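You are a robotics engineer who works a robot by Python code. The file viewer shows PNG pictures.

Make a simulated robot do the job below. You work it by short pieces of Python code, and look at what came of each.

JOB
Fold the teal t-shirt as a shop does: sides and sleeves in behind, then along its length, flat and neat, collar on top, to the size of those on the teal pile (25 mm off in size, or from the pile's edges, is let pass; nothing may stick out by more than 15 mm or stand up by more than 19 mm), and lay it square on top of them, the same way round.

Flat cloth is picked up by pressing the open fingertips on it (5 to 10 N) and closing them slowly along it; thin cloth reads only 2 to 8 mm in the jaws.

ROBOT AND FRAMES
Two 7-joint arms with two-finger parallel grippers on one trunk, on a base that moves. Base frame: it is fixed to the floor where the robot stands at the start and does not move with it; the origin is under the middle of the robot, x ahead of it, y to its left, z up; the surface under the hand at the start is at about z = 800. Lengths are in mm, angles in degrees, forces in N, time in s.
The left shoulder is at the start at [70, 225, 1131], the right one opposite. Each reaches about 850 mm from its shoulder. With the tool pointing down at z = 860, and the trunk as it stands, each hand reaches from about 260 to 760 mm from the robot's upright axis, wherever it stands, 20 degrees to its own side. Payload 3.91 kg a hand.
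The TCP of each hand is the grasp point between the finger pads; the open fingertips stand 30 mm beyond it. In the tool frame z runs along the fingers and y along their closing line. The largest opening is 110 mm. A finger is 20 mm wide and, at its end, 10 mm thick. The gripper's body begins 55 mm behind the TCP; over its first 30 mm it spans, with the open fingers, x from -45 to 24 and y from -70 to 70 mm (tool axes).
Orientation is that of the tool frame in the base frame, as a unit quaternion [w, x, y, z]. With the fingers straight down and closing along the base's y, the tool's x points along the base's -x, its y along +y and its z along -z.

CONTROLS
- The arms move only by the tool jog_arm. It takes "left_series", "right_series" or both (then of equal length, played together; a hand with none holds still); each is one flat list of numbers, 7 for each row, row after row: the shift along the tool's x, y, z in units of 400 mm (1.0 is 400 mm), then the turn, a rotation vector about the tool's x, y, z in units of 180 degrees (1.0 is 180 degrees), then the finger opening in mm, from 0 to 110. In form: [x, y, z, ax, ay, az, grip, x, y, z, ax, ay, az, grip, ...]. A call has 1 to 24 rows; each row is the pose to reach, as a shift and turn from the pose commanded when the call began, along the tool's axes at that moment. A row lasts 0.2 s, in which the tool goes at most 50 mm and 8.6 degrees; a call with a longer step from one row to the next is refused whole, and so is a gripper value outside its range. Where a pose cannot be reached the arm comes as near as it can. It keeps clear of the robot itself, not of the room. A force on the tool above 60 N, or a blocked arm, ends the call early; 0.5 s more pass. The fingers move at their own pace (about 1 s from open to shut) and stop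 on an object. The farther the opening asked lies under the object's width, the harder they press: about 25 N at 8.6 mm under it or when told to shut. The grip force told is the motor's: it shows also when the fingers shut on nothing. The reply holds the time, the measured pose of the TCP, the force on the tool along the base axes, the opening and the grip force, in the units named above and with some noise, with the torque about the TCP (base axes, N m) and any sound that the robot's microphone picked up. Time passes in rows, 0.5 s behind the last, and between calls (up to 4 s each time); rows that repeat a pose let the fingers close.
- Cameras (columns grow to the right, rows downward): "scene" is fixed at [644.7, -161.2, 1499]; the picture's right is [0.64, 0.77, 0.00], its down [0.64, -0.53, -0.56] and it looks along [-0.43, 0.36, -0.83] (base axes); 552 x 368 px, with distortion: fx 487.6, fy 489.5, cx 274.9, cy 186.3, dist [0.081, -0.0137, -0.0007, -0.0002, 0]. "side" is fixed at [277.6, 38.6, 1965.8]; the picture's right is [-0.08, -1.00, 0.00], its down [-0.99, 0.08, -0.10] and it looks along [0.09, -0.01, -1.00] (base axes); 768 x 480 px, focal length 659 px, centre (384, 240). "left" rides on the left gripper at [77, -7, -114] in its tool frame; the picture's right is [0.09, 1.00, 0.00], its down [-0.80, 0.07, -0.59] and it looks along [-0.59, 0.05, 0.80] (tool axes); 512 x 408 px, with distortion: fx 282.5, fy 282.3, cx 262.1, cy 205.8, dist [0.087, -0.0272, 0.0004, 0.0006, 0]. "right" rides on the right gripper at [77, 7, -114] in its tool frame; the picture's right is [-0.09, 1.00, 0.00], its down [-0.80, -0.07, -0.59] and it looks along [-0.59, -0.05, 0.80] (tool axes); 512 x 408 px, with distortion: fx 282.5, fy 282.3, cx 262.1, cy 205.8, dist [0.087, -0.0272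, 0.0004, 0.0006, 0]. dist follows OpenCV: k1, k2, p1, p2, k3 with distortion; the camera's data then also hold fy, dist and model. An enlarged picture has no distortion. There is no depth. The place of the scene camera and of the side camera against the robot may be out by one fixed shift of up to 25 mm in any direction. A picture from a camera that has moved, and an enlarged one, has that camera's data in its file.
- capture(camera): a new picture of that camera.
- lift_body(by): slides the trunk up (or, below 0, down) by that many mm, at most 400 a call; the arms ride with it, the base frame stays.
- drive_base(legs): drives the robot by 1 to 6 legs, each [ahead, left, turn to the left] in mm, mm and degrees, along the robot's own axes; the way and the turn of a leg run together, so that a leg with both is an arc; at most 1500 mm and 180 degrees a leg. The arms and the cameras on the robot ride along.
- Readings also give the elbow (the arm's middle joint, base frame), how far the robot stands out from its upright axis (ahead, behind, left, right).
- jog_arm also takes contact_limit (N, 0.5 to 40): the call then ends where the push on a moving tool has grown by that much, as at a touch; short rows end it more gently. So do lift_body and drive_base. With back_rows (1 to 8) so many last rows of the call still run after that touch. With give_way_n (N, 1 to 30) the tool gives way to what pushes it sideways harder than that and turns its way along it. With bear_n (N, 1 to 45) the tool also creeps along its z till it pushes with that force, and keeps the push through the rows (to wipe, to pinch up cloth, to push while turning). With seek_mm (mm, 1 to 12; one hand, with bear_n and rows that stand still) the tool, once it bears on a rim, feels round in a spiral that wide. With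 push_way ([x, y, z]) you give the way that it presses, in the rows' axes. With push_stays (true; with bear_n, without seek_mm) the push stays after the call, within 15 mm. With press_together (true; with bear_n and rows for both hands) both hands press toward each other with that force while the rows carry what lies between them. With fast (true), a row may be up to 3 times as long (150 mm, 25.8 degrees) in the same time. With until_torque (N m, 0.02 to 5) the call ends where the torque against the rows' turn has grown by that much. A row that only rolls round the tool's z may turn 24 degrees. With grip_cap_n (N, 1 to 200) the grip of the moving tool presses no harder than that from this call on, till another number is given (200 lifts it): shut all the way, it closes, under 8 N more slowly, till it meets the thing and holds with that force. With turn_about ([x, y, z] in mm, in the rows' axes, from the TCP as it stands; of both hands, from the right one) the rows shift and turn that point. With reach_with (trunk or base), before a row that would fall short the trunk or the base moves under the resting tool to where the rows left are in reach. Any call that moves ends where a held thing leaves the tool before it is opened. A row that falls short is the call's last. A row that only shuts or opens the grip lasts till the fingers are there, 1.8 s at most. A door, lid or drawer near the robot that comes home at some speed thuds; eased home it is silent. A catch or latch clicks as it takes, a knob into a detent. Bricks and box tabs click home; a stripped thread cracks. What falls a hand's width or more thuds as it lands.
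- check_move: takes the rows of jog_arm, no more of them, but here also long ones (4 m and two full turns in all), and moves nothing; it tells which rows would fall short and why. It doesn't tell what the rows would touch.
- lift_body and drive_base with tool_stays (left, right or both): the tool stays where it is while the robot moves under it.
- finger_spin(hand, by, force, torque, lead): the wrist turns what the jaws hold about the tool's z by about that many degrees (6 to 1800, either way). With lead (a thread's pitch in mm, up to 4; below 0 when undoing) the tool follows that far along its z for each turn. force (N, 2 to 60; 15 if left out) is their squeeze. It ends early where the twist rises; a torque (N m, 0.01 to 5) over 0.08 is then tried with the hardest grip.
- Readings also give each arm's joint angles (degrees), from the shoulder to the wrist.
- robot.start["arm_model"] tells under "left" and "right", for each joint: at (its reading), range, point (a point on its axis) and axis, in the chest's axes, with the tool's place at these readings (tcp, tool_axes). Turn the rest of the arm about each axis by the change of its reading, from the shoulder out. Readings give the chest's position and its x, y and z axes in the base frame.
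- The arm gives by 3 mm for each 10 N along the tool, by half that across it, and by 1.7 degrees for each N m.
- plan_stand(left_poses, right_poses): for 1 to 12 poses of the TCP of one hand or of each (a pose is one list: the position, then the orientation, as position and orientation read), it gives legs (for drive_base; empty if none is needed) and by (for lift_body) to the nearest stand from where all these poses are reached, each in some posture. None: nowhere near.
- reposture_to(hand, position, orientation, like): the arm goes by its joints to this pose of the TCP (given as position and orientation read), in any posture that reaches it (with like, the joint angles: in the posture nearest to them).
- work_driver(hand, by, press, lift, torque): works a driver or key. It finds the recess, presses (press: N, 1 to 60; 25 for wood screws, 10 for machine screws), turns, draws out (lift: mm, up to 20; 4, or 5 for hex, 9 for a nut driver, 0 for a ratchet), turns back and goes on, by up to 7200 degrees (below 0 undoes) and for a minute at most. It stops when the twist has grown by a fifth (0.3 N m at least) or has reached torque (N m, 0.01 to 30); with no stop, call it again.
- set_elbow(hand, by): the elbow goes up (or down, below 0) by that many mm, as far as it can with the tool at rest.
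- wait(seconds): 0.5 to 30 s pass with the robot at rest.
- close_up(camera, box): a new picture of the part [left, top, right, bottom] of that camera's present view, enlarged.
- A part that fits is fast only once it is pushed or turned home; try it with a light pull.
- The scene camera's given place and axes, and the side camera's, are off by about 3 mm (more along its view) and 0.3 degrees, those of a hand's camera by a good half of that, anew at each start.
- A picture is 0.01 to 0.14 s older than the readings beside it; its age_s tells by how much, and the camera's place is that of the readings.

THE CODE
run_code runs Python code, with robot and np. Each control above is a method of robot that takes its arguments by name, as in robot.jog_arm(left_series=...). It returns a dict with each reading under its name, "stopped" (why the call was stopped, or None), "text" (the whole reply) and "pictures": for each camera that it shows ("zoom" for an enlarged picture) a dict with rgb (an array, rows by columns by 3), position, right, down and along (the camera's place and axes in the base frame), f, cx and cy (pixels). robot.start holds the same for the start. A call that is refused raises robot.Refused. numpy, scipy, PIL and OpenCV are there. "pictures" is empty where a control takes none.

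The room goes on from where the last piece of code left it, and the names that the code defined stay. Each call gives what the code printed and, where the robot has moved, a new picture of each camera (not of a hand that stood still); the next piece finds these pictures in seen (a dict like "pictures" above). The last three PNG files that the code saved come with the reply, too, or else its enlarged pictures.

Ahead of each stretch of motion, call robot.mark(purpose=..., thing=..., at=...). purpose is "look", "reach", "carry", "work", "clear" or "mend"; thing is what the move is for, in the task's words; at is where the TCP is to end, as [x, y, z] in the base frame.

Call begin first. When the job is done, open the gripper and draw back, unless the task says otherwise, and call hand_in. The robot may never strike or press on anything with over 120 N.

Request:
begin()

```text
The code runs in /workdir/runs/start0.
time: 0.0
left_position: [448.2, 248.0, 1053.6]
left_orientation: [0.0, 0.001, 1.0, 0.002]
left_ft_force: [0.0, 0.0, 0.0]
left_wrist_torque: [0.0, 0.0, 0.0]
left_width: 110.0
left_grasp_force: 0.1
left_joint angles: [-26.3, 141.1, 40.9, 108.6, -75.2, 41.9, 144.1]
left_elbow: [191.0, 403.0, 1341.0]
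right_position: [292.8, -93.8, 1055.1]
right_orientation: [-0.001, 0.0, 1.0, 0.0]
right_ft_force: [0.0, 0.0, 0.0]
right_wrist_torque: [0.0, 0.0, 0.0]
right_width: 110.0
right_grasp_force: 0.0
right_joint angles: [163.2, 32.4, -118.0, 136.2, -53.8, 51.9, -164.3]
right_elbow: [155.0, -371.0, 1380.0]
trunk travel left (down, up): [-626.0, 314.0]
robot x, y, heading: [2.9, 1.2, 0.0]
stands out: [500.0, 260.0, 480.0, 440.0]
chest position: [3.4, 0.5, 1131.3]
chest axes: [[1.0, 0.0, -0.003], [0.0, 1.0, -0.0005], [0.003, 0.0005, 1.0]]
at 0 s; pictures: scene, right, left, side
```

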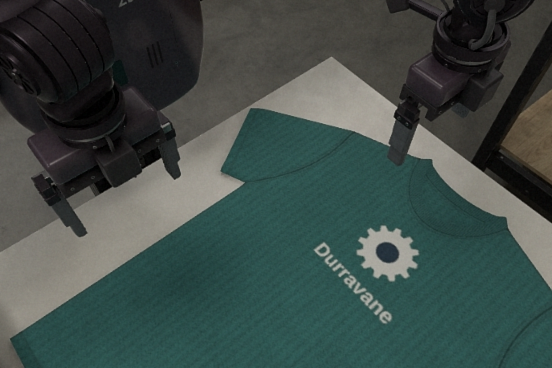

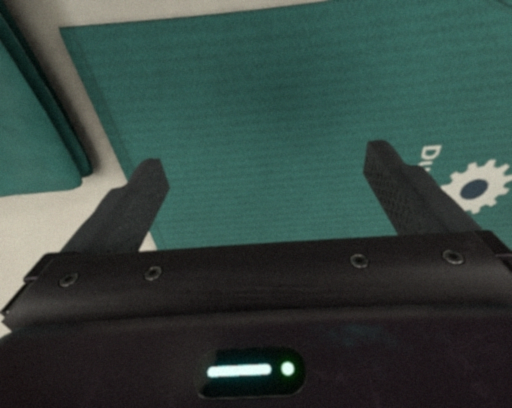

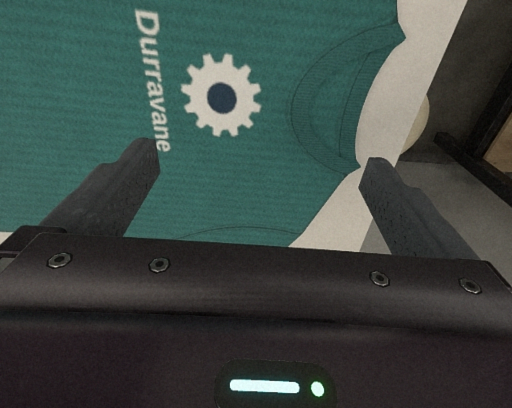

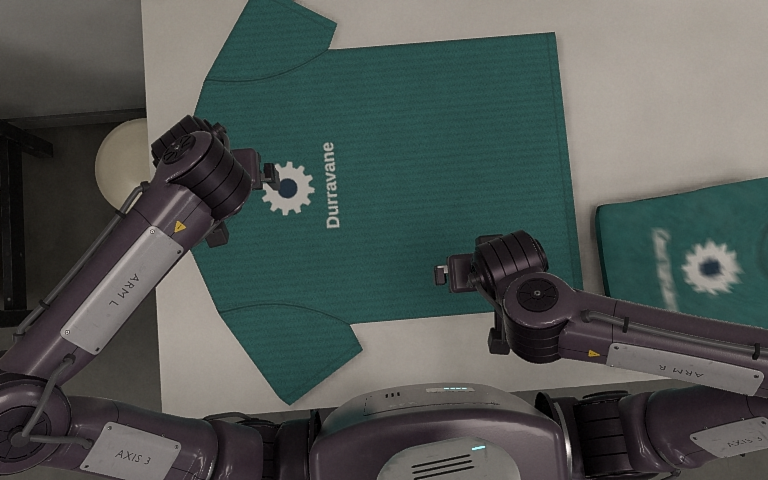

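```python
import numpy as np, cv2, json
from PIL import Image
st=robot.start
print(st.keys())
for k,p in st['pictures'].items():
    print(k,{a:(b if a!='rgb' else b.shape) for a,b in p.items()})
print(st['arm_model'])
print(st.get('text'))
r=robot.close_up(camera='side',box=[568,140,768,400])
r2=robot.close_up(camera='side',box=[130,0,400,240])
r3=robot.close_up(camera='side',box=[130,200,400,440])
```

```text
dict_keys(['stopped', 'text', 'time', 'left_position', 'left_orientation', 'left_ft_force', 'left_wrist_torque', 'left_width', 'left_grasp_force', 'left_joint angles', 'left_elbow', 'right_position', 'right_orientation', 'right_ft_force', 'right_wrist_torque', 'right_width', 'right_grasp_force', 'right_joint angles', 'right_elbow', 'trunk travel left (down, up)', 'robot x, y, heading', 'stands out', 'chest position', 'chest axes', 'pictures', 'arm_model'])
scene {'position': array([ 644.7, -161.2, 1499. ]), 'right': array([0.638, 0.77 , 0.   ]), 'down': array([ 0.6393, -0.5297, -0.5575]), 'along': array([-0.4293,  0.3557, -0.8302]), 'f': 487.6, 'cx': 274.9, 'cy': 186.3, 'fy': 489.5, 'dist': array([ 0.081 , -0.0137, -0.0007, -0.0002,  0.    ]), 'model': 'radial', 'age_s': 0.072, 'rgb': (368, 552, 3)}
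right {'position': array([ 216.6,  -85.7, 1169.5]), 'right': array([8.790e-02, 9.961e-01, 4.000e-04]), 'down': array([ 0.8019, -0.071 ,  0.5932]), 'along': array([ 0.5909, -0.0519, -0.805 ]), 'f': 282.5, 'cx': 262.1, 'cy': 205.8, 'fy': 282.3, 'dist': array([ 0.087 , -0.0272,  0.0004,  0.0006,  0.    ]), 'model': 'radial', 'age_s': 0.079, 'rgb': (408, 512, 3)}
left {'position': array([ 371. ,  241.2, 1168.1]), 'right': array([-0.0865,  0.9962,  0.0048]), 'down': array([0.8011, 0.0667, 0.5948]), 'along': array([ 0.5922,  0.0553, -0.8039]), 'f': 282.5, 'cx': 262.1, 'cy': 205.8, 'fy': 282.3, 'dist': array([ 0.087 , -0.0272,  0.0004,  0.0006,  0.    ]), 'model': 'radial', 'age_s': 0.084, 'rgb': (408, 512, 3)}
side {'position': array([ 277.6,   38.6, 1965.8]), 'right': array([-0.079 , -0.9969,  0.    ]), 'down': array([-0.9924,  0.0787, -0.0951]), 'along': array([ 0.0948, -0.0075, -0.9955]), 'f': 659.4, 'cx': 384.0, 'cy': 240.0, 'age_s': 0.094, 'rgb': (480, 768, 3)}
{'left': {'at': [-26.29, 141.1, 40.92, 108.58, -75.24, 41.94, 144.08], 'range': [[-66.0, 170.0], [-23.0, 147.0], [-147.0, 147.0], [2.0, 144.0], [-84.0, 84.0], [-115.0, 115.0], [-172.0, 172.0]], 'point': [[66.6, 154.4, 0.5], [66.6, 224.4, 0.5], [97.4, 280.9, 63.4], [186.6, 402.5, 211.0], [399.6, 216.5, 170.8], [440.6, 246.1, 115.4], [441.0, 246.3, 60.4]], 'axis': [[0.0, -1.0, -0.0005], [0.8979, 0.0002, -0.4403], [-0.3426, -0.6276, -0.6991], [0.3792, 0.5884, -0.7141], [-0.5987, -0.4324, -0.6742], [-0.5856, 0.8106, 0.0001], [-0.0064, -0.0047, 1.0]], 'slides': [False, False, False, False, False, False, False], 'tcp': [441.8, 247.0, -74.6], 'tool_axes': [[-1.0, 0.0013, -0.0064], [0.0013, 1.0, 0.0047], [0.0064, 0.0047, -1.0]]}, 'right': {'at': [163.21, 32.38, -118.04, 136.19, -53.77, 51.93, -164.29], 'range': [[-66.0, 170.0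], [-23.0, 147.0], [-147.0, 147.0], [2.0, 144.0], [-84.0, 84.0], [-115.0, 115.0], [-172.0, 172.0]], 'point': [[66.6, -155.6, 0.3], [66.6, -225.6, 0.3], [88.3, -273.8, 73.1], [150.8, -371.4, 249.3], [228.4, -110.9, 161.7], [285.5, -94.8, 115.7], [285.8, -94.8, 60.7]], 'axis': [[0.0, -1.0, -0.0005], [0.9582, 0.0001, -0.2861], [0.2416, -0.536, 0.8089], [-0.7737, 0.3967, 0.4939], [0.5899, 0.1667, 0.7901], [-0.2708, 0.9626, -0.001], [0.0048, 0.0003, -1.0]], 'slides': [False, False, False, False, False, False, False], 'tcp': [286.4, -94.8, -74.3], 'tool_axes': [[-1.0, -0.0001, -0.0048], [-0.0001, 1.0, 0.0003], [0.0048, 0.0003, -1.0]]}}
time: 0.0
left_position: [448.2, 248.0, 1053.6]
left_orientation: [0.0, 0.001, 1.0, 0.002]
left_ft_force: [0.0, 0.0, 0.0]
left_wrist_torque: [0.0, 0.0, 0.0]
left_width: 110.0
left_grasp_force: 0.1
left_joint angles: [-26.3, 141.1, 40.9, 108.6, -75.2, 41.9, 144.1]
left_elbow: [191.0, 403.0, 1341.0]
right_position: [292.8, -93.8, 1055.1]
right_orientation: [-0.001, 0.0, 1.0, 0.0]
right_ft_force: [0.0, 0.0, 0.0]
right_wrist_torque: [0.0, 0.0, 0.0]
right_width: 110.0
right_grasp_force: 0.0
right_joint angles: [163.2, 32.4, -118.0, 136.2, -53.8, 51.9, -164.3]
right_elbow: [155.0, -371.0, 1380.0]
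trunk travel left (down, up): [-626.0, 314.0]
robot x, y, heading: [2.9, 1.2, 0.0]
stands out: [500.0, 260.0, 480.0, 440.0]
chest position: [3.4, 0.5, 1131.3]
chest axes: [[1.0, 0.0, -0.003], [0.0, 1.0, -0.0005], [0.003, 0.0005, 1.0]]
at 0 s; pictures: 002_zoom.png, 003_zoom.png, 004_zoom.png
```

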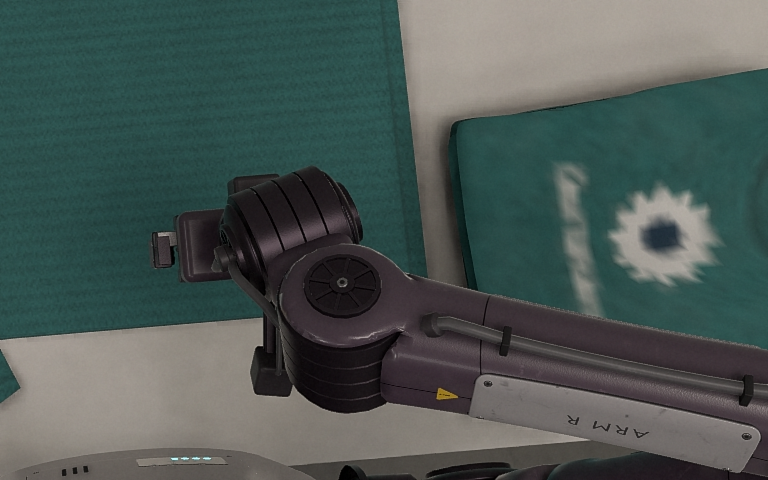

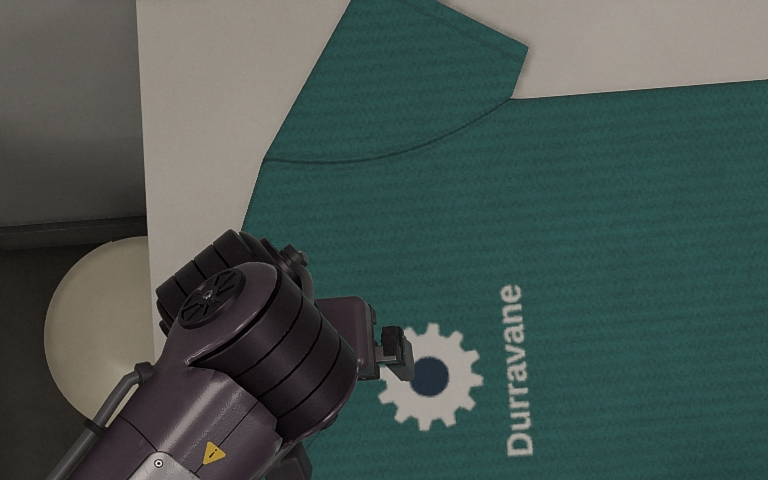

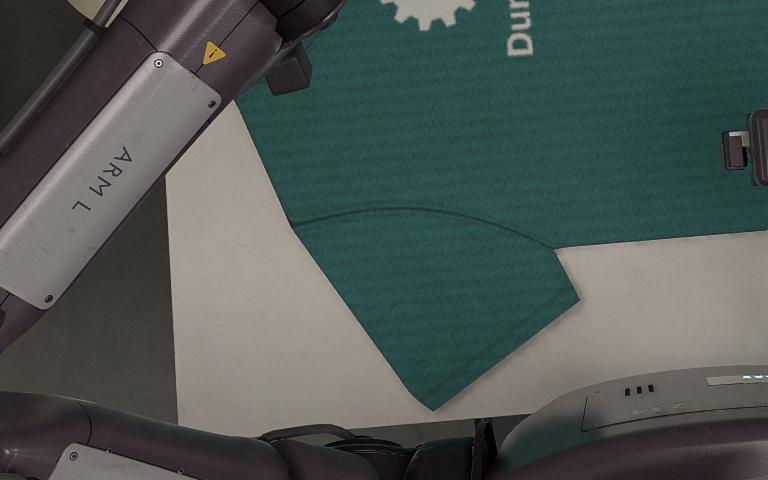

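```python
from PIL import ImageDraw
def K(p): return p['f'],p.get('fy',p['f']),p['cx'],p['cy']
def proj(p,P):
    P=np.asarray(P,float); d=P-p['position']
    x=d@p['right']; y=d@p['down']; z=d@p['along']
    z=np.where(z<1,1e-3,z)
    a=x/z;b=y/z
    if p.get('dist') is not None:
        k1,k2,p1,p2,k3=p['dist']; r2=np.minimum(a*a+b*b,2.5)
        s=1+k1*r2+k2*r2*r2+k3*r2**3
        a,b=a*s+2*p1*a*b+p2*(r2+2*a*a), b*s+p1*(r2+2*b*b)+2*p2*a*b
    fx,fy,cx,cy=K(p)
    return np.stack([fx*a+cx,fy*b+cy],-1)
def ray(p,u,v):
    fx,fy,cx,cy=K(p)
    a,b=(u-cx)/fx,(v-cy)/fy
    if p.get('dist') is not None:
        a,b=cv2.undistortPoints(np.array([[[u,v]]],float),np.array([[fx,0,cx],[0,fy,cy],[0,0,1.]]),np.array(p['dist']))[0,0]
    d=p['along']+a*p['right']+b*p['down']
    return d/np.linalg.norm(d)
def unp(p,u,v,z=800):
    d=ray(p,u,v); t=(z-p['position'][2])/d[2]
    return p['position']+t*d
def tri(obs):
    A=np.zeros((3,3));b=np.zeros(3)
    for p,u,v in obs:
        d=ray(p,u,v);M=np.eye(3)-np.outer(d,d);A+=M;b+=M@p['position']
    X=np.linalg.solve(A,b)
    return X,[np.round(proj(p,X)-[u,v],1) for p,u,v in obs]
def ortho(p,name=None,z=800,xr=(50,950),yr=(-800,550),s=1.0,grid=100,gain=1.4):
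    xs=np.arange(xr[1],xr[0],-1/s); ys=np.arange(yr[1],yr[0],-1/s)
    X,Y=np.meshgrid(xs,ys,indexing='ij')
    uv=proj(p,np.stack([X,Y,np.full_like(X,z)],-1)).astype(np.float32)
    im=cv2.remap(p['rgb'],uv[...,0],uv[...,1],cv2.INTER_CUBIC)
    im=np.clip(im.astype(float)*gain,0,255).astype(np.uint8)
    if name:
        I=Image.fromarray(im);D=ImageDraw.Draw(I,'RGBA')
        if grid:
            for x in range(int(np.ceil(xr[0]/grid))*grid,int(xr[1])+1,grid):
                D.line([(0,(xr[1]-x)*s),(I.width,(xr[1]-x)*s)],fill=(255,255,0,70));D.text((2,(xr[1]-x)*s),str(x),fill=(255,255,0))
            for y in range(int(np.ceil(yr[0]/grid))*grid,int(yr[1])+1,grid):
                D.line([((yr[1]-y)*s,0),((yr[1]-y)*s,I.height)],fill=(255,255,0,70));D.text(((yr[1]-y)*s+2,2),str(y),fill=(255,255,0))
        I.save(name)
    return im
P0=st['pictures']
ortho(P0['side'],'o_side.png');ortho(P0['scene'],'o_scene.png');ortho(P0['right'],'o_right.png')
```

```text
at 0 s; pictures: o_side.png, o_scene.png, o_right.png
```

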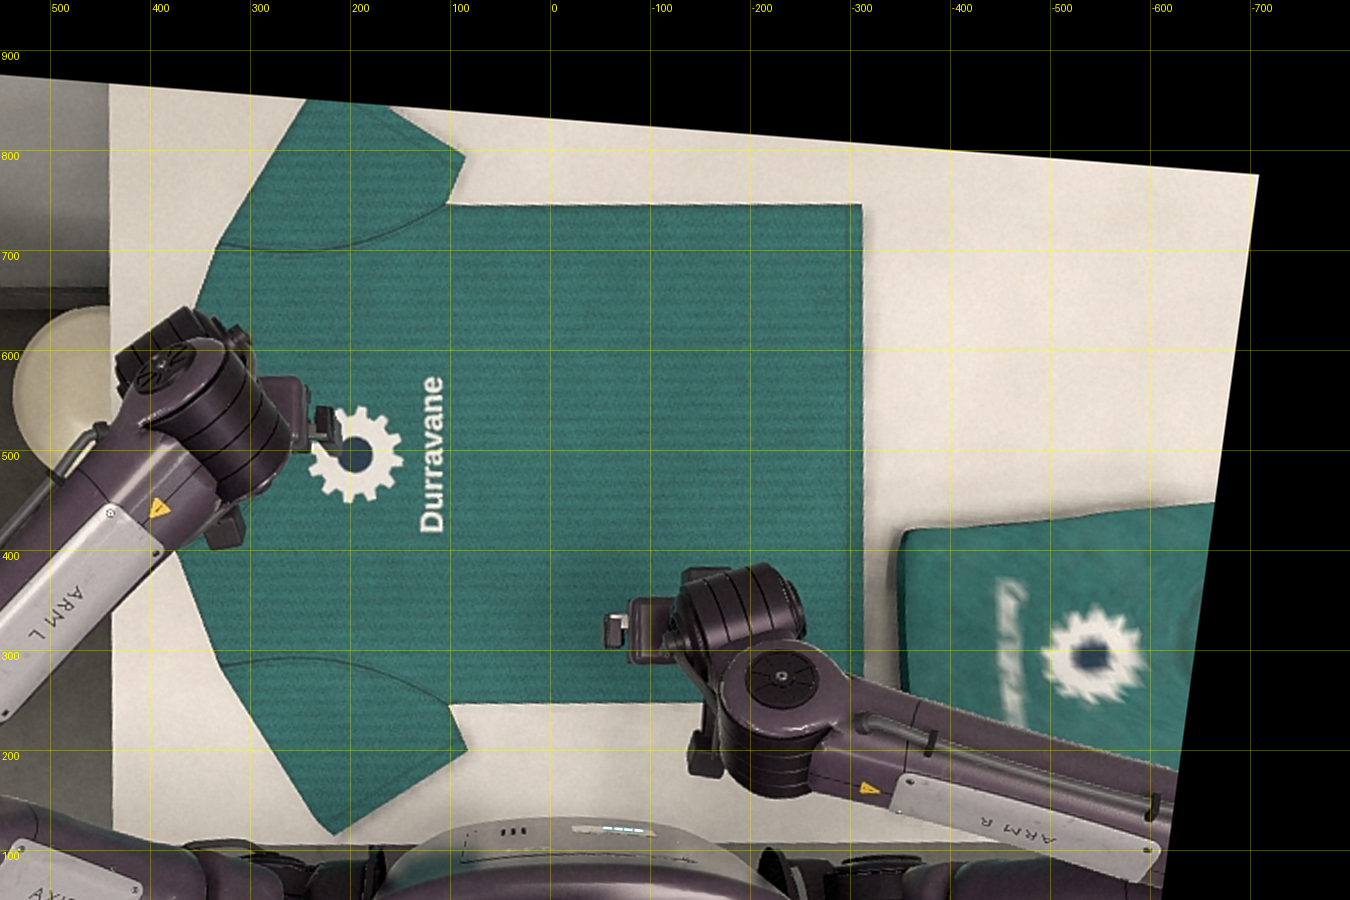

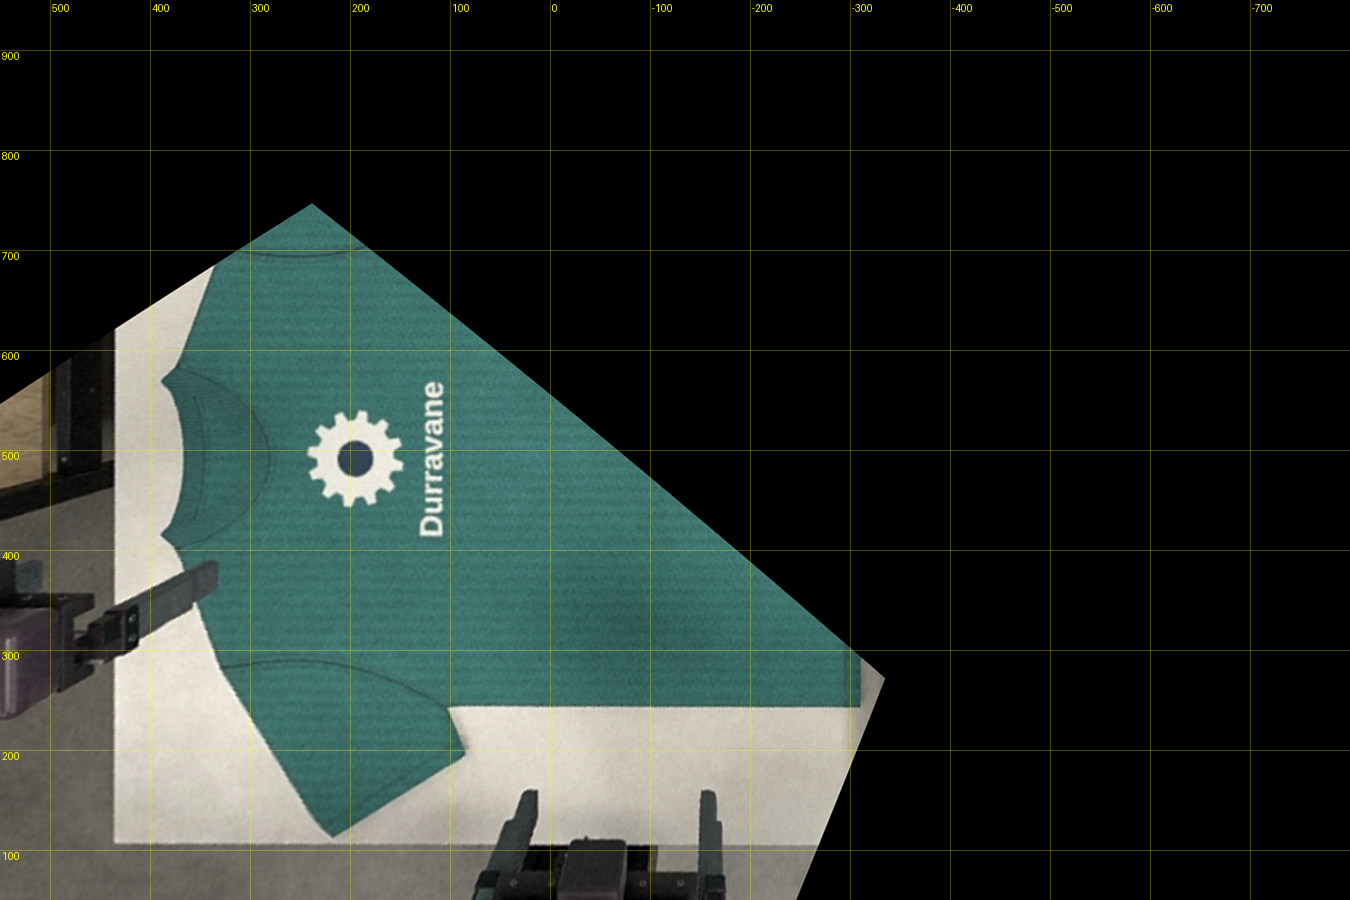

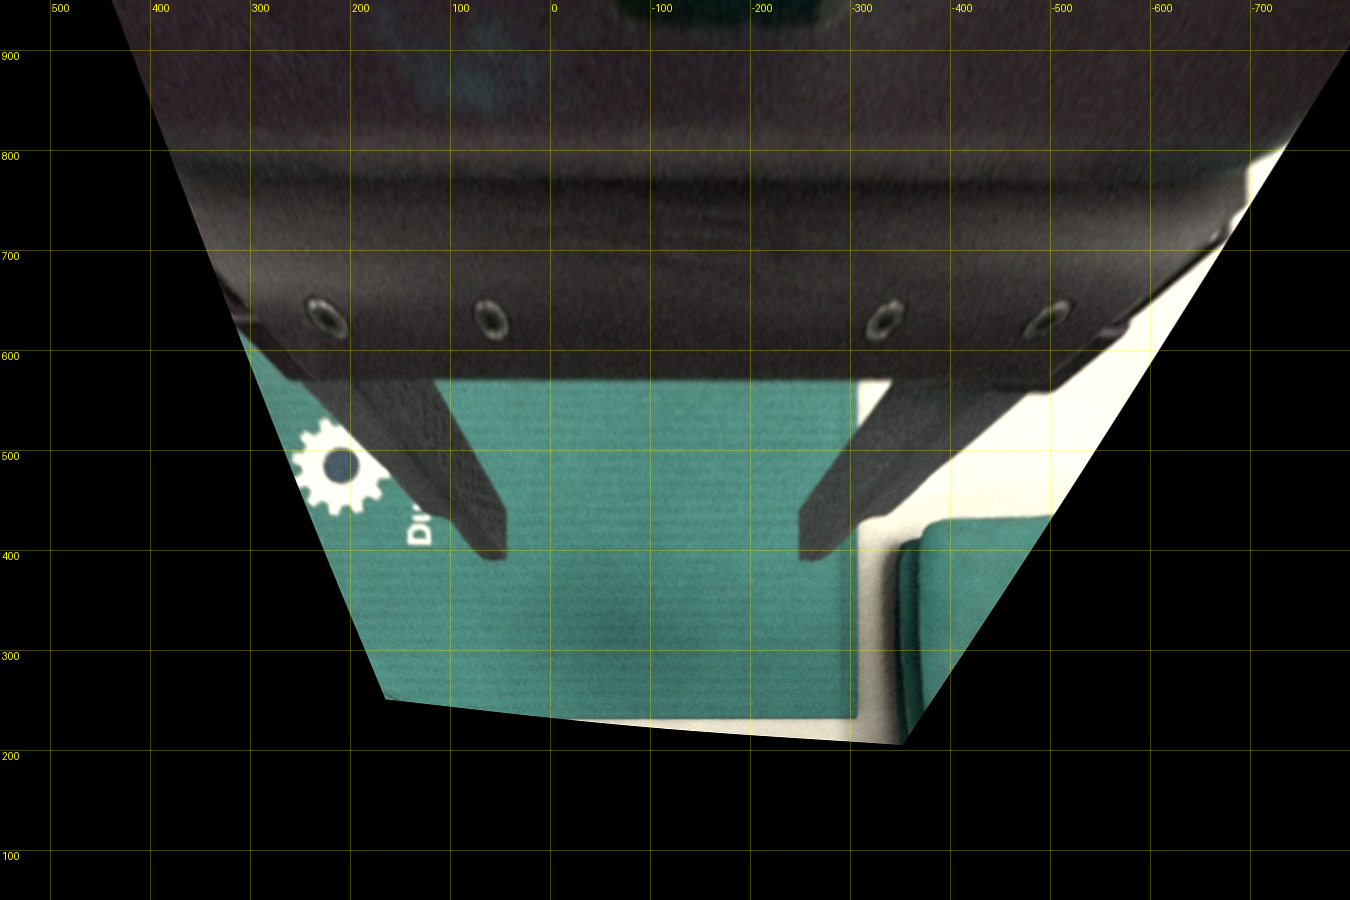

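```python
def cu(cam,box):
    return robot.close_up(camera=cam,box=box)['pictures']['zoom']
def blob(p,u,v,r):
    im=p['rgb'].astype(float); 
    y0,y1,x0,x1=int(v-r),int(v+r+1),int(u-r),int(u+r+1)
    s=cv2.GaussianBlur(im,(0,0),0.8)[y0:y1,x0:x1,0]
    th=(np.percentile(s,5)+np.percentile(s,95))/2
    m=(s<th).astype(np.uint8)
    n,l=cv2.connectedComponents(m); k=l[int(v)-y0,int(u)-x0]
    yy,xx=np.nonzero(l==k); return xx.mean()+x0,yy.mean()+y0,len(xx)
g={}
for c,(u,v,r) in dict(left=(222,98,24),right=(474,188,22),side=(288,188,15),scene=(387,252,17)).items():
    g[c]=blob(P0[c],u,v,r);print(c,g[c])
print('hand',tri([(P0[c],*g[c][:2]) for c in('left','right')]))
print('fixed',tri([(P0[c],*g[c][:2]) for c in('side','scene')]))
for z in (795,800,805,810):
    print(z,[np.round(unp(P0[c],*g[c][:2],z)[:2],1) for c in g])
a=cu('scene',[380,140,540,250]);b=cu('left',[270,0,470,200]);c_=cu('right',[0,0,200,260])
```

```text
left (np.float64(221.37811634349032), np.float64(97.78393351800554), 722)
right (np.float64(473.6758793969849), np.float64(188.83668341708542), 398)
side (np.float64(284.10513447432766), np.float64(186.11980440097798), 409)
scene (np.float64(386.9866666666667), np.float64(252.08266666666668), 375)
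hand (array([476.78420047, 201.98423396, 809.3364831 ]), [array([-0.2,  0.5]), array([ 0.2, -0.4])])
fixed (array([495.41351742, 196.46675103, 804.26331991]), [array([2. , 1.6]), array([ 2.9, -0.2])])
795 [array([480.4, 200.7]), array([487.8, 213.3]), array([500.3, 201.1]), array([490.7, 197.5])]
800 [array([479. , 201.2]), array([484.2, 209.3]), array([499.3, 200.4]), array([491.8, 194.9])]
805 [array([477.5, 201.8]), array([480.6, 205.3]), array([498.4, 199.7]), array([492.9, 192.4])]
810 [array([476. , 202.3]), array([476.9, 201.4]), array([497.4, 199. ]), array([494. , 189.8])]
at 0 s; pictures: 005_zoom.png, 006_zoom.png, 007_zoom.png
```

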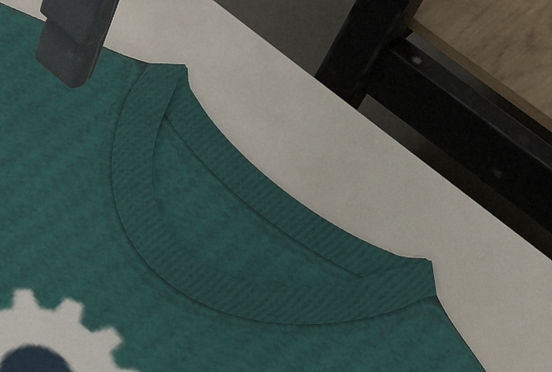

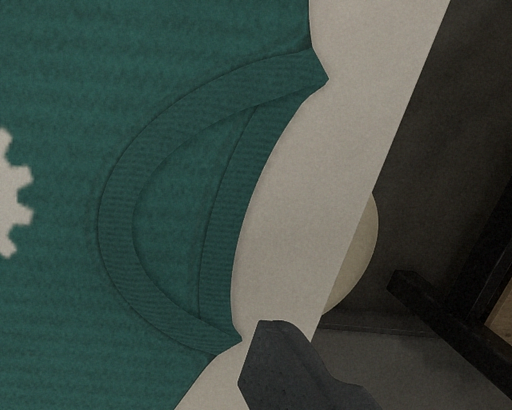

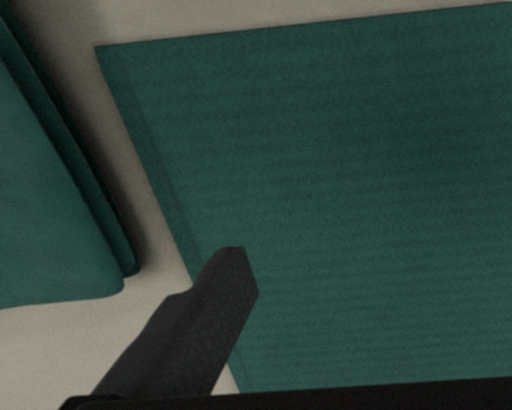

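```python
from scipy.optimize import least_squares
# a: scene collar zoom, b: left zoom, c_: right zoom
zs=cu('side',[250,150,330,230]); 
gs=blob(zs,zs['rgb'].shape[1]/2-8,zs['rgb'].shape[0]/2-8,70)
zh=cu('scene',[0,300,60,368])
Image.fromarray(zs['rgb']).save('a.png');Image.fromarray(zh['rgb']).save('b.png')
zp=cu('side',[590,160,768,330]);Image.fromarray(np.clip(zp['rgb']*1.5,0,255).astype(np.uint8)).save('c.png')
```

```text
at 0 s; pictures: a.png, b.png, c.png
```

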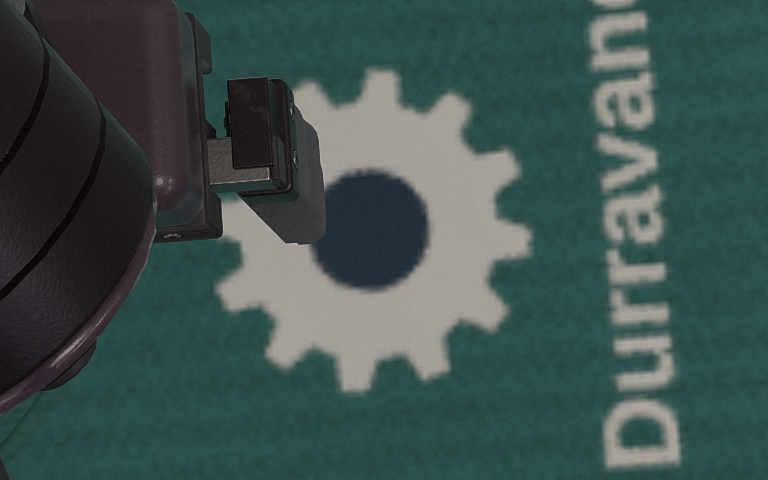

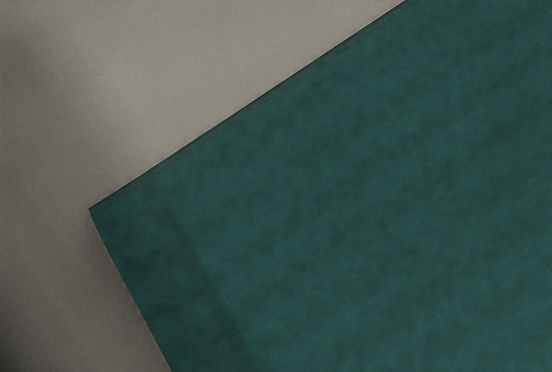

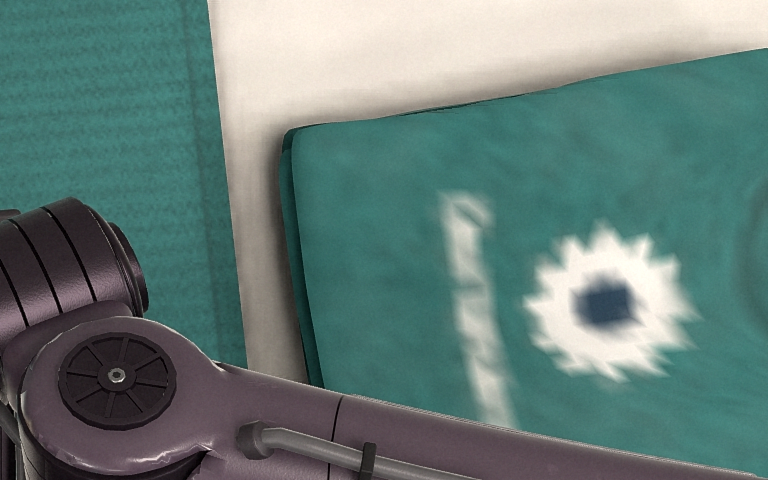

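```python
def shifted(p,s):
    q=dict(p);q['position']=p['position']+np.asarray(s);return q
# correspondences: (picture,u,v,isfixed)
C={'gear':[(P0['left'],*g['left'][:2],0),(P0['right'],*g['right'][:2],0),(P0['scene'],*g['scene'][:2],1),(zs,369,231,2)],
   'hem':[(c_,94,46,0),(zh,89,209,1)],
   'col1':[(b,329,79,0),(a,186,65,1)],
   'col2':[(b,241,342,0),(a,431,261,1)],
   'slv':[(P0['scene'],253,108,1),(r3['pictures']['zoom'],433,411,2)],
   'pit':[(P0['scene'],244.5,182,1),(r3['pictures']['zoom'],556,249,2)]}
def res(v):
    s=v[:3];d1=v[3:6];d2=v[6:9];z=v[9];o=list(d1/3)+list(d2/3)
    for i,(k,ob) in enumerate(C.items()):
        X=v[10+2*i:12+2*i]
        for p,u,w,f in ob:
            q=shifted(p,[0,0,0] if f==0 else s+(d1 if f==1 else d2))
            o+=list((unp(q,u,w,z)[:2]-X)/1.5)
    return o
v0=np.r_[np.zeros(9),805,np.tile([400,100],len(C))]
sol=least_squares(res,v0);v=sol.x
print(np.round(v[:10],1),{k:np.round(v[10+2*i:12+2*i],1) for i,k in enumerate(C)},np.round(sol.fun,1))
SH={'scene':v[:3]+v[3:6],'side':v[:3]+v[6:9]};ZT=v[9]
def fx(p,cam): return shifted(p,SH[cam]) if cam in SH else p
S=fx(P0['side'],'side')
for n,(u,w) in dict(hemfar=(555,32),pitfar=(329,50),cufffar=(337,24),shfar=(205,80),shnear=(219,312),tipnear=(290,405),cuffnear=(363,350),pitnear=(351,324),tableNL=(162,416),tableFL=(141,0)).items():
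    print(n,np.round(unp(S,u,w,ZT),0))
Z=fx(zp,'side')
for z in (ZT+20,ZT+35):
  print(z)
  for n,(u,w) in dict(corner=(293,130),far1=(560,88),far2=(765,49),gear=(604,304),fold=(322,385),Dtop=(465,193)).items():
    print(' ',n,np.round(unp(Z,u,w,z),0))
print(tri([(Z,293,131),(c_,122,290)]),tri([(Z,284,136),(c_,138,272)]))
```

```text
[-1.520e+01  9.800e+00  7.000e+00  3.000e-01 -1.300e+00  1.500e+00
 -3.000e-01  1.300e+00 -1.500e+00  8.089e+02] {'gear': array([477.4, 203.2]), 'hem': array([ 230.3, -300.4]), 'col1': array([400.9, 399.3]), 'col2': array([556.4, 398.6]), 'slv': array([100.6, 228.1]), 'pit': array([228.6, 111. ])} [ 0.1 -0.4  0.5 -0.1  0.4 -0.5 -0.7 -0.7  0.3 -0.7 -0.3  0.   0.7  1.3
  0.8  0.3 -0.8 -0.3 -0.7  0.5  0.7 -0.5  0.4  0.5 -0.4 -0.5  1.   1.
 -1.  -1.  -0.4  0.5  0.4 -0.5]
hemfar [ 728. -301.  809.]
pitfar [727. 113. 809.]
cufffar [775.  95. 809.]
shfar [689. 341. 809.]
shnear [269. 339. 809.]
tipnear [100. 226. 809.]
cuffnear [184.  93. 809.]
pitnear [230. 110. 809.]
tableNL [ 99. 447. 809.]
tableFL [849. 450. 809.]
828.8928315027387
  corner [ 401. -340.  829.]
  far1 [ 414. -508.  829.]
  far2 [ 428. -638.  829.]
  gear [ 278. -518.  829.]
  fold [ 243. -340.  829.]
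  Dtop [ 353. -441.  829.]
843.8928315027387
  corner [ 399. -335.  844.]
  far1 [ 412. -501.  844.]
  far2 [ 426. -629.  844.]
  gear [ 278. -511.  844.]
  fold [ 243. -335.  844.]
  Dtop [ 352. -435.  844.]
(array([ 395.55635206, -331.91730024,  855.55836702]), [array([2.2, 1.6]), array([2.1, 0.9])]) (array([ 397.52182014, -336.85074252,  821.84978559]), [array([1. , 0.7]), array([0.9, 0.4])])
at 0 s; pictures: none, as the robot has not moved
```

```python
from scipy.spatial.transform import Rotation as Rot, Slerp
AM=st['arm_model']
def fk(h,q,full=False):
    m=AM[h];R=np.eye(3);t=np.zeros(3);pts=[]
    for i in range(7):
        p=np.array(m['point'][i]);ax=np.array(m['axis'][i]);ax=ax/np.linalg.norm(ax)
        pts.append(R@p+t)
        Ri=Rot.from_rotvec(ax*np.radians(q[i]-m['at'][i])).as_matrix()
        t=t+R@(p-Ri@p);R=R@Ri
    P=R@np.array(m['tcp'])+t;O=R@np.array(m['tool_axes']).T
    return (P,O,np.array(pts)) if full else (P,O)
def ik(h,P,O,q0,chest,wm=0.02,w0=0.01):
    rg=np.array(AM[h]['range']);mid=rg.mean(1);hw=(rg[:,1]-rg[:,0])/2
    def f(q):
        p,o=fk(h,q)
        return np.r_[p+chest-P,Rot.from_matrix(o@O.T).as_rotvec()*200,wm*30*((q-mid)/hw)**3,w0*(q-q0)]
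    s=least_squares(f,np.clip(q0,rg[:,0]+.1,rg[:,1]-.1),bounds=(rg[:,0],rg[:,1]))
    return s.x,np.linalg.norm(s.fun[:6])
R0=np.diag([-1.,1,-1])
def ori(yaw=-90,tx=0,ty=0):
    # yaw about z from the start pose; tx: fingers lean to +x; ty: fingers lean to +y
    return (Rot.from_euler('y',-tx,degrees=True)*Rot.from_euler('x',ty,degrees=True)*Rot.from_euler('z',yaw,degrees=True)).as_matrix()@R0
def quat(O):
    x,y,z,w=Rot.from_matrix(O).as_quat();return [float(w),float(x),float(y),float(z)]
def mat(q): return Rot.from_quat([q[1],q[2],q[3],q[0]]).as_matrix()
def tcp(tip,O): return np.asarray(tip,float)-30*O[:,2]
print(ori(-90,30)[:,2],ori(-90)[:,0])
ch=np.array(st['chest position'])
ZC=808
way=[(612,0,0,0),(640,120,10,0),(720,300,35,50),(760,530,45,250),(500,280,45,250),(230,10,40,250),(230,10,40,0),(720,0,15,0),(250,0,0,0),(250,0,0,200)]
for h,y in (('left',345),('right',-282)):
    q=np.array(AM[h]['at'])
    for x,hh,t,tr in way:
        O=ori(-90,t);P=tcp([x,y,ZC+hh],O)
        q,e=ik(h,P,O,q,ch+[0,0,tr]);print(h,x,hh,t,tr,np.round(q),round(e,1),np.round(fk(h,q,1)[2][3]+ch+[0,0,tr]))
```

```text
[ 0.5        0.        -0.8660254] [-2.22044605e-16  1.00000000e+00  0.00000000e+00]
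left 612 0 0 0 [-66. 147.  33.  70. -51.  32.  40.] 17.2 [ 312.  379. 1222.]
left 640 120 10 0 [-58. 147.  41.  66. -63.  31.  32.] 0.0 [ 297.  377. 1257.]
left 720 300 35 50 [-49. 143.  46.  68. -53.  19.  35.] 0.0 [ 265.  396. 1334.]
left 760 530 45 250 [-51. 142.  48.  66. -46.  13.  35.] 0.0 [ 268.  397. 1528.]
left 500 280 45 250 [-46.  83.  29. 127. -34. -32.  13.] 0.0 [  63.  524. 1351.]
left 230 10 40 250 [-59.  56. -20. 109.  28. -12. -42.] 0.0 [ -69.  470. 1277.]
left 230 10 40 0 [-57. 126. -66. 144.  84. -11. -18.] 35.0 [ 210.  478. 1214.]
left 720 0 15 0 [-66. 147.  29.  68. -30.  22.  47.] 46.7 [ 312.  380. 1221.]
left 250 0 0 0 [ 15. 113. -35. 144. -61.  -1.  44.] 0.1 [  58.  505. 1241.]
left 250 0 0 200 [  4.  81. -52. 117. -49. -28.  21.] 0.0 [  87.  519. 1270.]
right 612 0 0 0 [ 108.   25. -139.   64.  -59.   32. -139.] 0.0 [ 339. -339. 1205.]
right 640 120 10 0 [ 121.   29. -133.   69.  -65.   28. -141.] 0.0 [ 308. -359. 1258.]
right 720 300 35 50 [ 127.   34. -124.   70.  -59.   13. -141.] 0.0 [ 281. -381. 1328.]
right 760 530 45 250 [ 124.   35. -119.   68.  -54.    5. -144.] 0.0 [ 286. -385. 1517.]
right 500 280 45 250 [ 101.   82. -120.  131.  -34.  -40. -152.] 0.0 [ 128. -520. 1382.]
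right 230 10 40 250 [  53.   59. -147.  112.   36.  -49. -172.] 58.5 [ 192. -476. 1270.]
right 230 10 40 0 [ -66.  147.  -53.  144.   79.  -17. -172.] 83.3 [ 296. -402. 1220.]
right 720 0 15 0 [ -66.  147.   35.   74.  -33.   16. -131.] 56.9 [ 312. -379. 1222.]
right 250 0 0 0 [ -66.   95.   56.  144.  -83.   -5. -122.] 14.2 [ 112. -523. 1138.]
right 250 0 0 200 [ -66.  128.    1.  127.  -16.  -18. -133.] 42.3 [ 248. -460. 1389.]
at 0 s; pictures: none, as the robot has not moved
```

```python
L=st
def cur(h): return np.array(L[h+'_position'],float),mat(L[h+'_orientation'])
def rows_of(h,poses):
    P,O=cur(h);out=[]
    for p,o,gr in poses:
        out+=list(O.T@(np.asarray(p)-P)/400)+list(Rot.from_matrix(O.T@o).as_rotvec()/np.pi)+[float(gr)]
    return [float(x) for x in out]
def chk(left=None,right=None):
    kw={}
    if left: kw['left_series']=rows_of('left',left)
    if right: kw['right_series']=rows_of('right',right)
    r=robot.check_move(**kw);print(r['text']);return r
def W_(x,y,h,yaw=-90,tx=0,ty=0,gr=0,dz=0,dx=0):
    O=ori(yaw,tx,ty);return (tcp([x+dx,y,ZC+h-dz],O),O,gr)
way=[(612,40,0,0,0),(612,0,0,0,0),(640,120,15,0,0),(720,300,45,0,0),(770,400,60,0,0),(780,560,70,150,0),(500,280,45,150,0),(350,130,30,150,0),(230,10,20,150,0),(230,10,30,150,0),(230,80,20,150,0)]
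chk([W_(x,348,h,-90,t,0,50,dz,dx) for x,h,t,dz,dx in way],[W_(x,-283,h,-90,t,0,50,dz,dx) for x,h,t,dz,dx in way]);
```

```text
left hand would fall short: row 1, 2 (row 1: joint 1, 2 at its end (1 is at the shoulder); short by 17.0 mm and 5.0 degrees; another posture of the arm reaches the last pose; with reach_with the robot looks for a place from which the rows are in reach)
right hand would fall short: row 8, 9, 10, 11 (row 8: joint 3, 4 at its end (1 is at the shoulder); short by 72.0 mm and 5.0 degrees; the last pose is in reach with the trunk moved by 50.0 mm; with reach_with the robot looks for a place from which the rows are in reach)
at 0 s; pictures: scene, side
```

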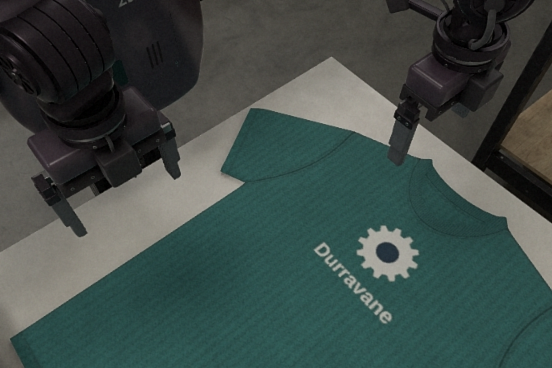

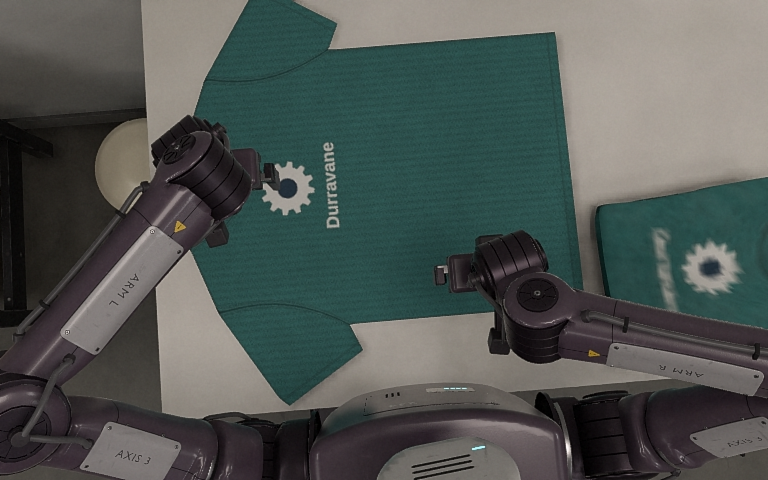

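```python
rng=np.random.default_rng(0)
def margin(h,q):
    rg=np.array(AM[h]['range']);return np.minimum(q-rg[:,0],rg[:,1]-q)
def sols(h,P,O,chest,n=40,wm=0.0):
    rg=np.array(AM[h]['range']);out=[]
    for i in range(n):
        q,e=ik(h,P,O,rng.uniform(rg[:,0],rg[:,1]),chest,wm=wm,w0=0.001)
        if e<1 and all(np.abs(q-o).max()>12 for o in out): out.append(q)
    return sorted(out,key=lambda q:q[0])
for h,y in (('left',348),('right',-283)):
  for x,hh,t,tr in [(612,0,0,0),(230,10,20,150)]:
    P,O,_=W_(x,y,hh,-90,t)
    print(h,x,hh,t,tr)
    for q in sols(h,P,O,ch+[0,0,tr]):
        print('   ',np.round(q),round(margin(h,q).min()),np.round(fk(h,q,1)[2][3]+ch+[0,0,tr]))
```

```text
left 612 0 0 0
    [  40.    9.    7.   70.    7. -111. -108.] 4 [276. 276. 919.]
    [  41.    6.   16.   69.  -16. -111.  -91.] 4 [281. 263. 921.]
    [  43.   14.   -7.   65.   42. -113. -134.] 2 [284. 296. 933.]
    [ 90.  -9.  99.  47.  84.   6. 142.] 0 [ 370.  198. 1130.]
    [ 90.  35. -99.  47. -84.   6.  12.] 0 [ 328.  379. 1130.]
    [  96.   34. -113.   51.  -78.   17.   18.] 6 [ 329.  376. 1152.]
    [ 110.   28. -147.   61.  -54.   37.   37.] 0 [ 330.  355. 1209.]
    [111.  -1. 147.  64.  43.  42. 109.] 0 [ 356.  231. 1226.]
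left 230 10 20 150
    [-66.  27.  30. 133. -43. -39. -35.] 0 [-162.  372. 1159.]
    [-66. 131. -29. 134.  32. -36.  20.] 0 [ 252.  456. 1344.]
    [-32. 108. -48. 134.  13. -33.   5.] 10 [ 122.  515. 1341.]
    [ -5. 103. -70. 134.   7. -32.   1.] 10 [  81.  521. 1332.]
    [ 12. 102. -85. 134.   4. -32.  -1.] 10 [  62.  522. 1326.]
    [ 25. 102. -97. 134.   2. -32.  -3.] 10 [  48.  522. 1322.]
    [  42.  103. -112.  134.   -1.  -32.   -5.] 10 [  30.  521. 1315.]
    [ 69. -17. 125. 130.  84. -59.  57.] 0 [ 339.  154. 1167.]
    [  70.  109. -135.  134.   -7.  -32.   -9.] 10 [ -13.  513. 1297.]
    [  88.  118. -147.  134.  -15.  -33.  -15.] 0 [ -61.  496. 1270.]
    [ 91.  10. 144. 132.  62. -47.  41.] 3 [ 364.  288. 1270.]
    [126.  61. 147. 134.  22. -34.  12.] 0 [ 188.  494. 1348.]
    [144.  71. 135. 134.  14. -33.   6.] 10 [ 131.  513. 1342.]
    [170.  76. 114. 134.   8. -32.   2.] 0 [  87.  521. 1333.]
right 612 0 0 0
    [  39.    4.    4.   73.    2. -112.   82.] 3 [ 273. -248.  911.]
    [  39.    7.   -4.   72.   20. -113.   69.] 2 [ 275. -261.  914.]
    [  40.    1.   12.   72.  -19. -113.   98.] 2 [ 277. -234.  914.]
    [  42.   11.  -13.   68.   43. -115.   53.] 0 [ 283. -276.  926.]
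    [  43.   -2.   22.   68.  -43. -115.  115.] 0 [ 289. -220.  926.]
    [ 90. -18.  98.  52.  84.   5. -34.] 0 [ 361. -149. 1131.]
    [  90.   31.  -98.   52.  -84.    5. -158.] 0 [ 338. -361. 1131.]
    [107. -13. 135.  64.  59.  32. -53.] 10 [ 356. -171. 1205.]
    [ 112.   22. -147.   66.  -51.   37. -133.] 0 [ 338. -329. 1220.]
right 230 10 20 150
    [ -66.  110.  -13.  138.   14.  -46. -171.] 0 [ 166. -509. 1303.]
    [-51. -23.  31. 137. -46. -58.  99.] 0 [-137. -117. 1092.]
    [  86.  -23.  147.  137.   50.  -61. -102.] 0 [ 349. -118. 1247.]
at 0 s; pictures: none, as the robot has not moved
```

```python
tg={'left':W_(612,348,90,-90),'right':W_(612,-283,90,90)}
like={}
for h,q0 in (('left',[108,33,-125,60,-68,27,28]),('right',[110,28,-128,62,-68,27,35])):
    q,e=ik(h,tg[h][0],tg[h][1],np.array(q0,float),ch);like[h]=q;print(h,np.round(q),e)
    qa=np.array(AM[h]['at'])
    for s in np.linspace(0,1,7):
        P,O,pts=fk(h,qa+s*(q-qa),1);print('   ',np.round(P+ch),np.round(O[:,2],2),np.round(pts[3]+ch))
    for x,hh,t,dx in [(612,0,0,0),(640,120,15,0),(720,300,45,0),(770,420,60,0),(780,560,70,0),(620,400,55,0),(470,260,40,0),(470,260,40,230),(300,110,30,230),(155,10,20,230),(640,0,0,0)]:
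        P,O,_=W_(x,tg[h][0][1],hh,-90 if h=='left' else 90,t,dx=dx)
        q,e=ik(h,P,O,q,ch);print(x,hh,t,dx,np.round(q),round(e,1),round(margin(h,q).min()))
print(robot.plan_stand(left_poses=[list(tg['left'][0])+quat(tg['left'][1])],right_poses=[list(tg['right'][0])+quat(tg['right'][1])])['text'])
```

```text
left [ 114.   30. -134.   56.  -75.   34.   23.] 0.004326580677768608
    [ 445.  248. 1057.] [ 0.01  0.   -1.  ] [ 190.  403. 1342.]
    [ 442.  417. 1072.] [ 0.18 -0.19 -0.97] [  98.  475. 1296.]
    [421. 488. 991.] [ 0.27 -0.43 -0.86] [  64.  517. 1202.]
    [444. 441. 886.] [ 0.21 -0.64 -0.74] [ 106.  523. 1115.]
    [489. 344. 828.] [ 0.02 -0.69 -0.72] [ 196.  494. 1085.]
    [539. 298. 829.] [-0.12 -0.47 -0.87] [ 283.  437. 1130.]
    [612. 348. 928.] [ 0.  0. -1.] [ 319.  363. 1228.]
612 0 0 0 [ 103.   32. -129.   55.  -69.   27.   25.] 0.0 15
640 120 15 0 [ 117.   42. -123.   70.  -70.   16.   28.] 0.0 14
720 300 45 0 [ 125.   49. -111.   73.  -61.    1.   27.] 0.0 23
770 420 60 0 [ 125.   43. -103.   62.  -55.   -2.   20.] 0.0 29
780 560 70 0 [131.  32. -99.  41. -55.   1.  12.] 0.0 29
620 400 55 0 [135.  65. -98.  97. -73.  -6.  31.] 0.0 11
470 260 40 0 [ 170.   84. -135.  128.  -84.   -0.   42.] 2.0 0
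470 260 40 230 [ 129.   48. -122.   78.  -58.    6.   31.] 0.0 25
300 110 30 230 [ 120.   77. -116.  115.  -67.  -10.   36.] 0.0 17
155 10 20 230 [ 102.   96. -110.  133.  -68.  -18.   34.] 0.0 11
640 0 0 0 [  99.   24. -132.   40.  -69.   34.   20.] 0.0 15
right [ 115.   26. -132.   62.  -73.   34.   33.] 0.0032513449702192884
    [ 290.  -94. 1057.] [ 0.  0. -1.] [ 154. -371. 1381.]
    [ 355.  -81. 1069.] [-0.    0.1  -0.99] [ 190. -366. 1368.]
    [ 425.  -89. 1066.] [ 0.01  0.16 -0.99] [ 224. -362. 1351.]
    [ 492. -116. 1048.] [ 0.02  0.18 -0.98] [ 255. -357. 1329.]
    [ 549. -159. 1015.] [ 0.03  0.15 -0.99] [ 283. -352. 1302.]
    [ 590. -217.  974.] [ 0.03  0.09 -1.  ] [ 307. -347. 1271.]
    [ 612. -283.  928.] [ 0.  0. -1.] [ 326. -343. 1237.]
612 0 0 0 [ 104.   27. -129.   61.  -67.   26.   34.] 0.0 17
640 120 15 0 [ 117.   37. -123.   75.  -68.   16.   38.] 0.0 16
720 300 45 0 [ 126.   43. -112.   77.  -61.   -0.   36.] 0.0 23
770 420 60 0 [ 127.   38. -105.   65.  -56.   -5.   28.] 0.0 28
780 560 70 0 [ 132.   29. -100.   47.  -56.   -3.   19.] 0.0 28
620 400 55 0 [ 137.   57. -101.  100.  -73.   -7.   42.] 0.0 11
470 260 40 0 [ 145.   75. -109.  133.  -84.   -0.   57.] 0.0 0
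470 260 40 230 [ 124.   44. -112.   80.  -63.    0.   37.] 0.0 21
300 110 30 230 [ 117.   67. -113.  118.  -68.  -12.   49.] 0.0 16
155 10 20 230 [ 103.   82. -113.  137.  -70.  -22.   51.] 0.0 7
640 0 0 0 [  99.   21. -128.   46.  -70.   30.   28.] 0.0 14
legs: [[75.0, 0.0, 0.0]]
by: 0.0
at 0 s; pictures: scene, side
```

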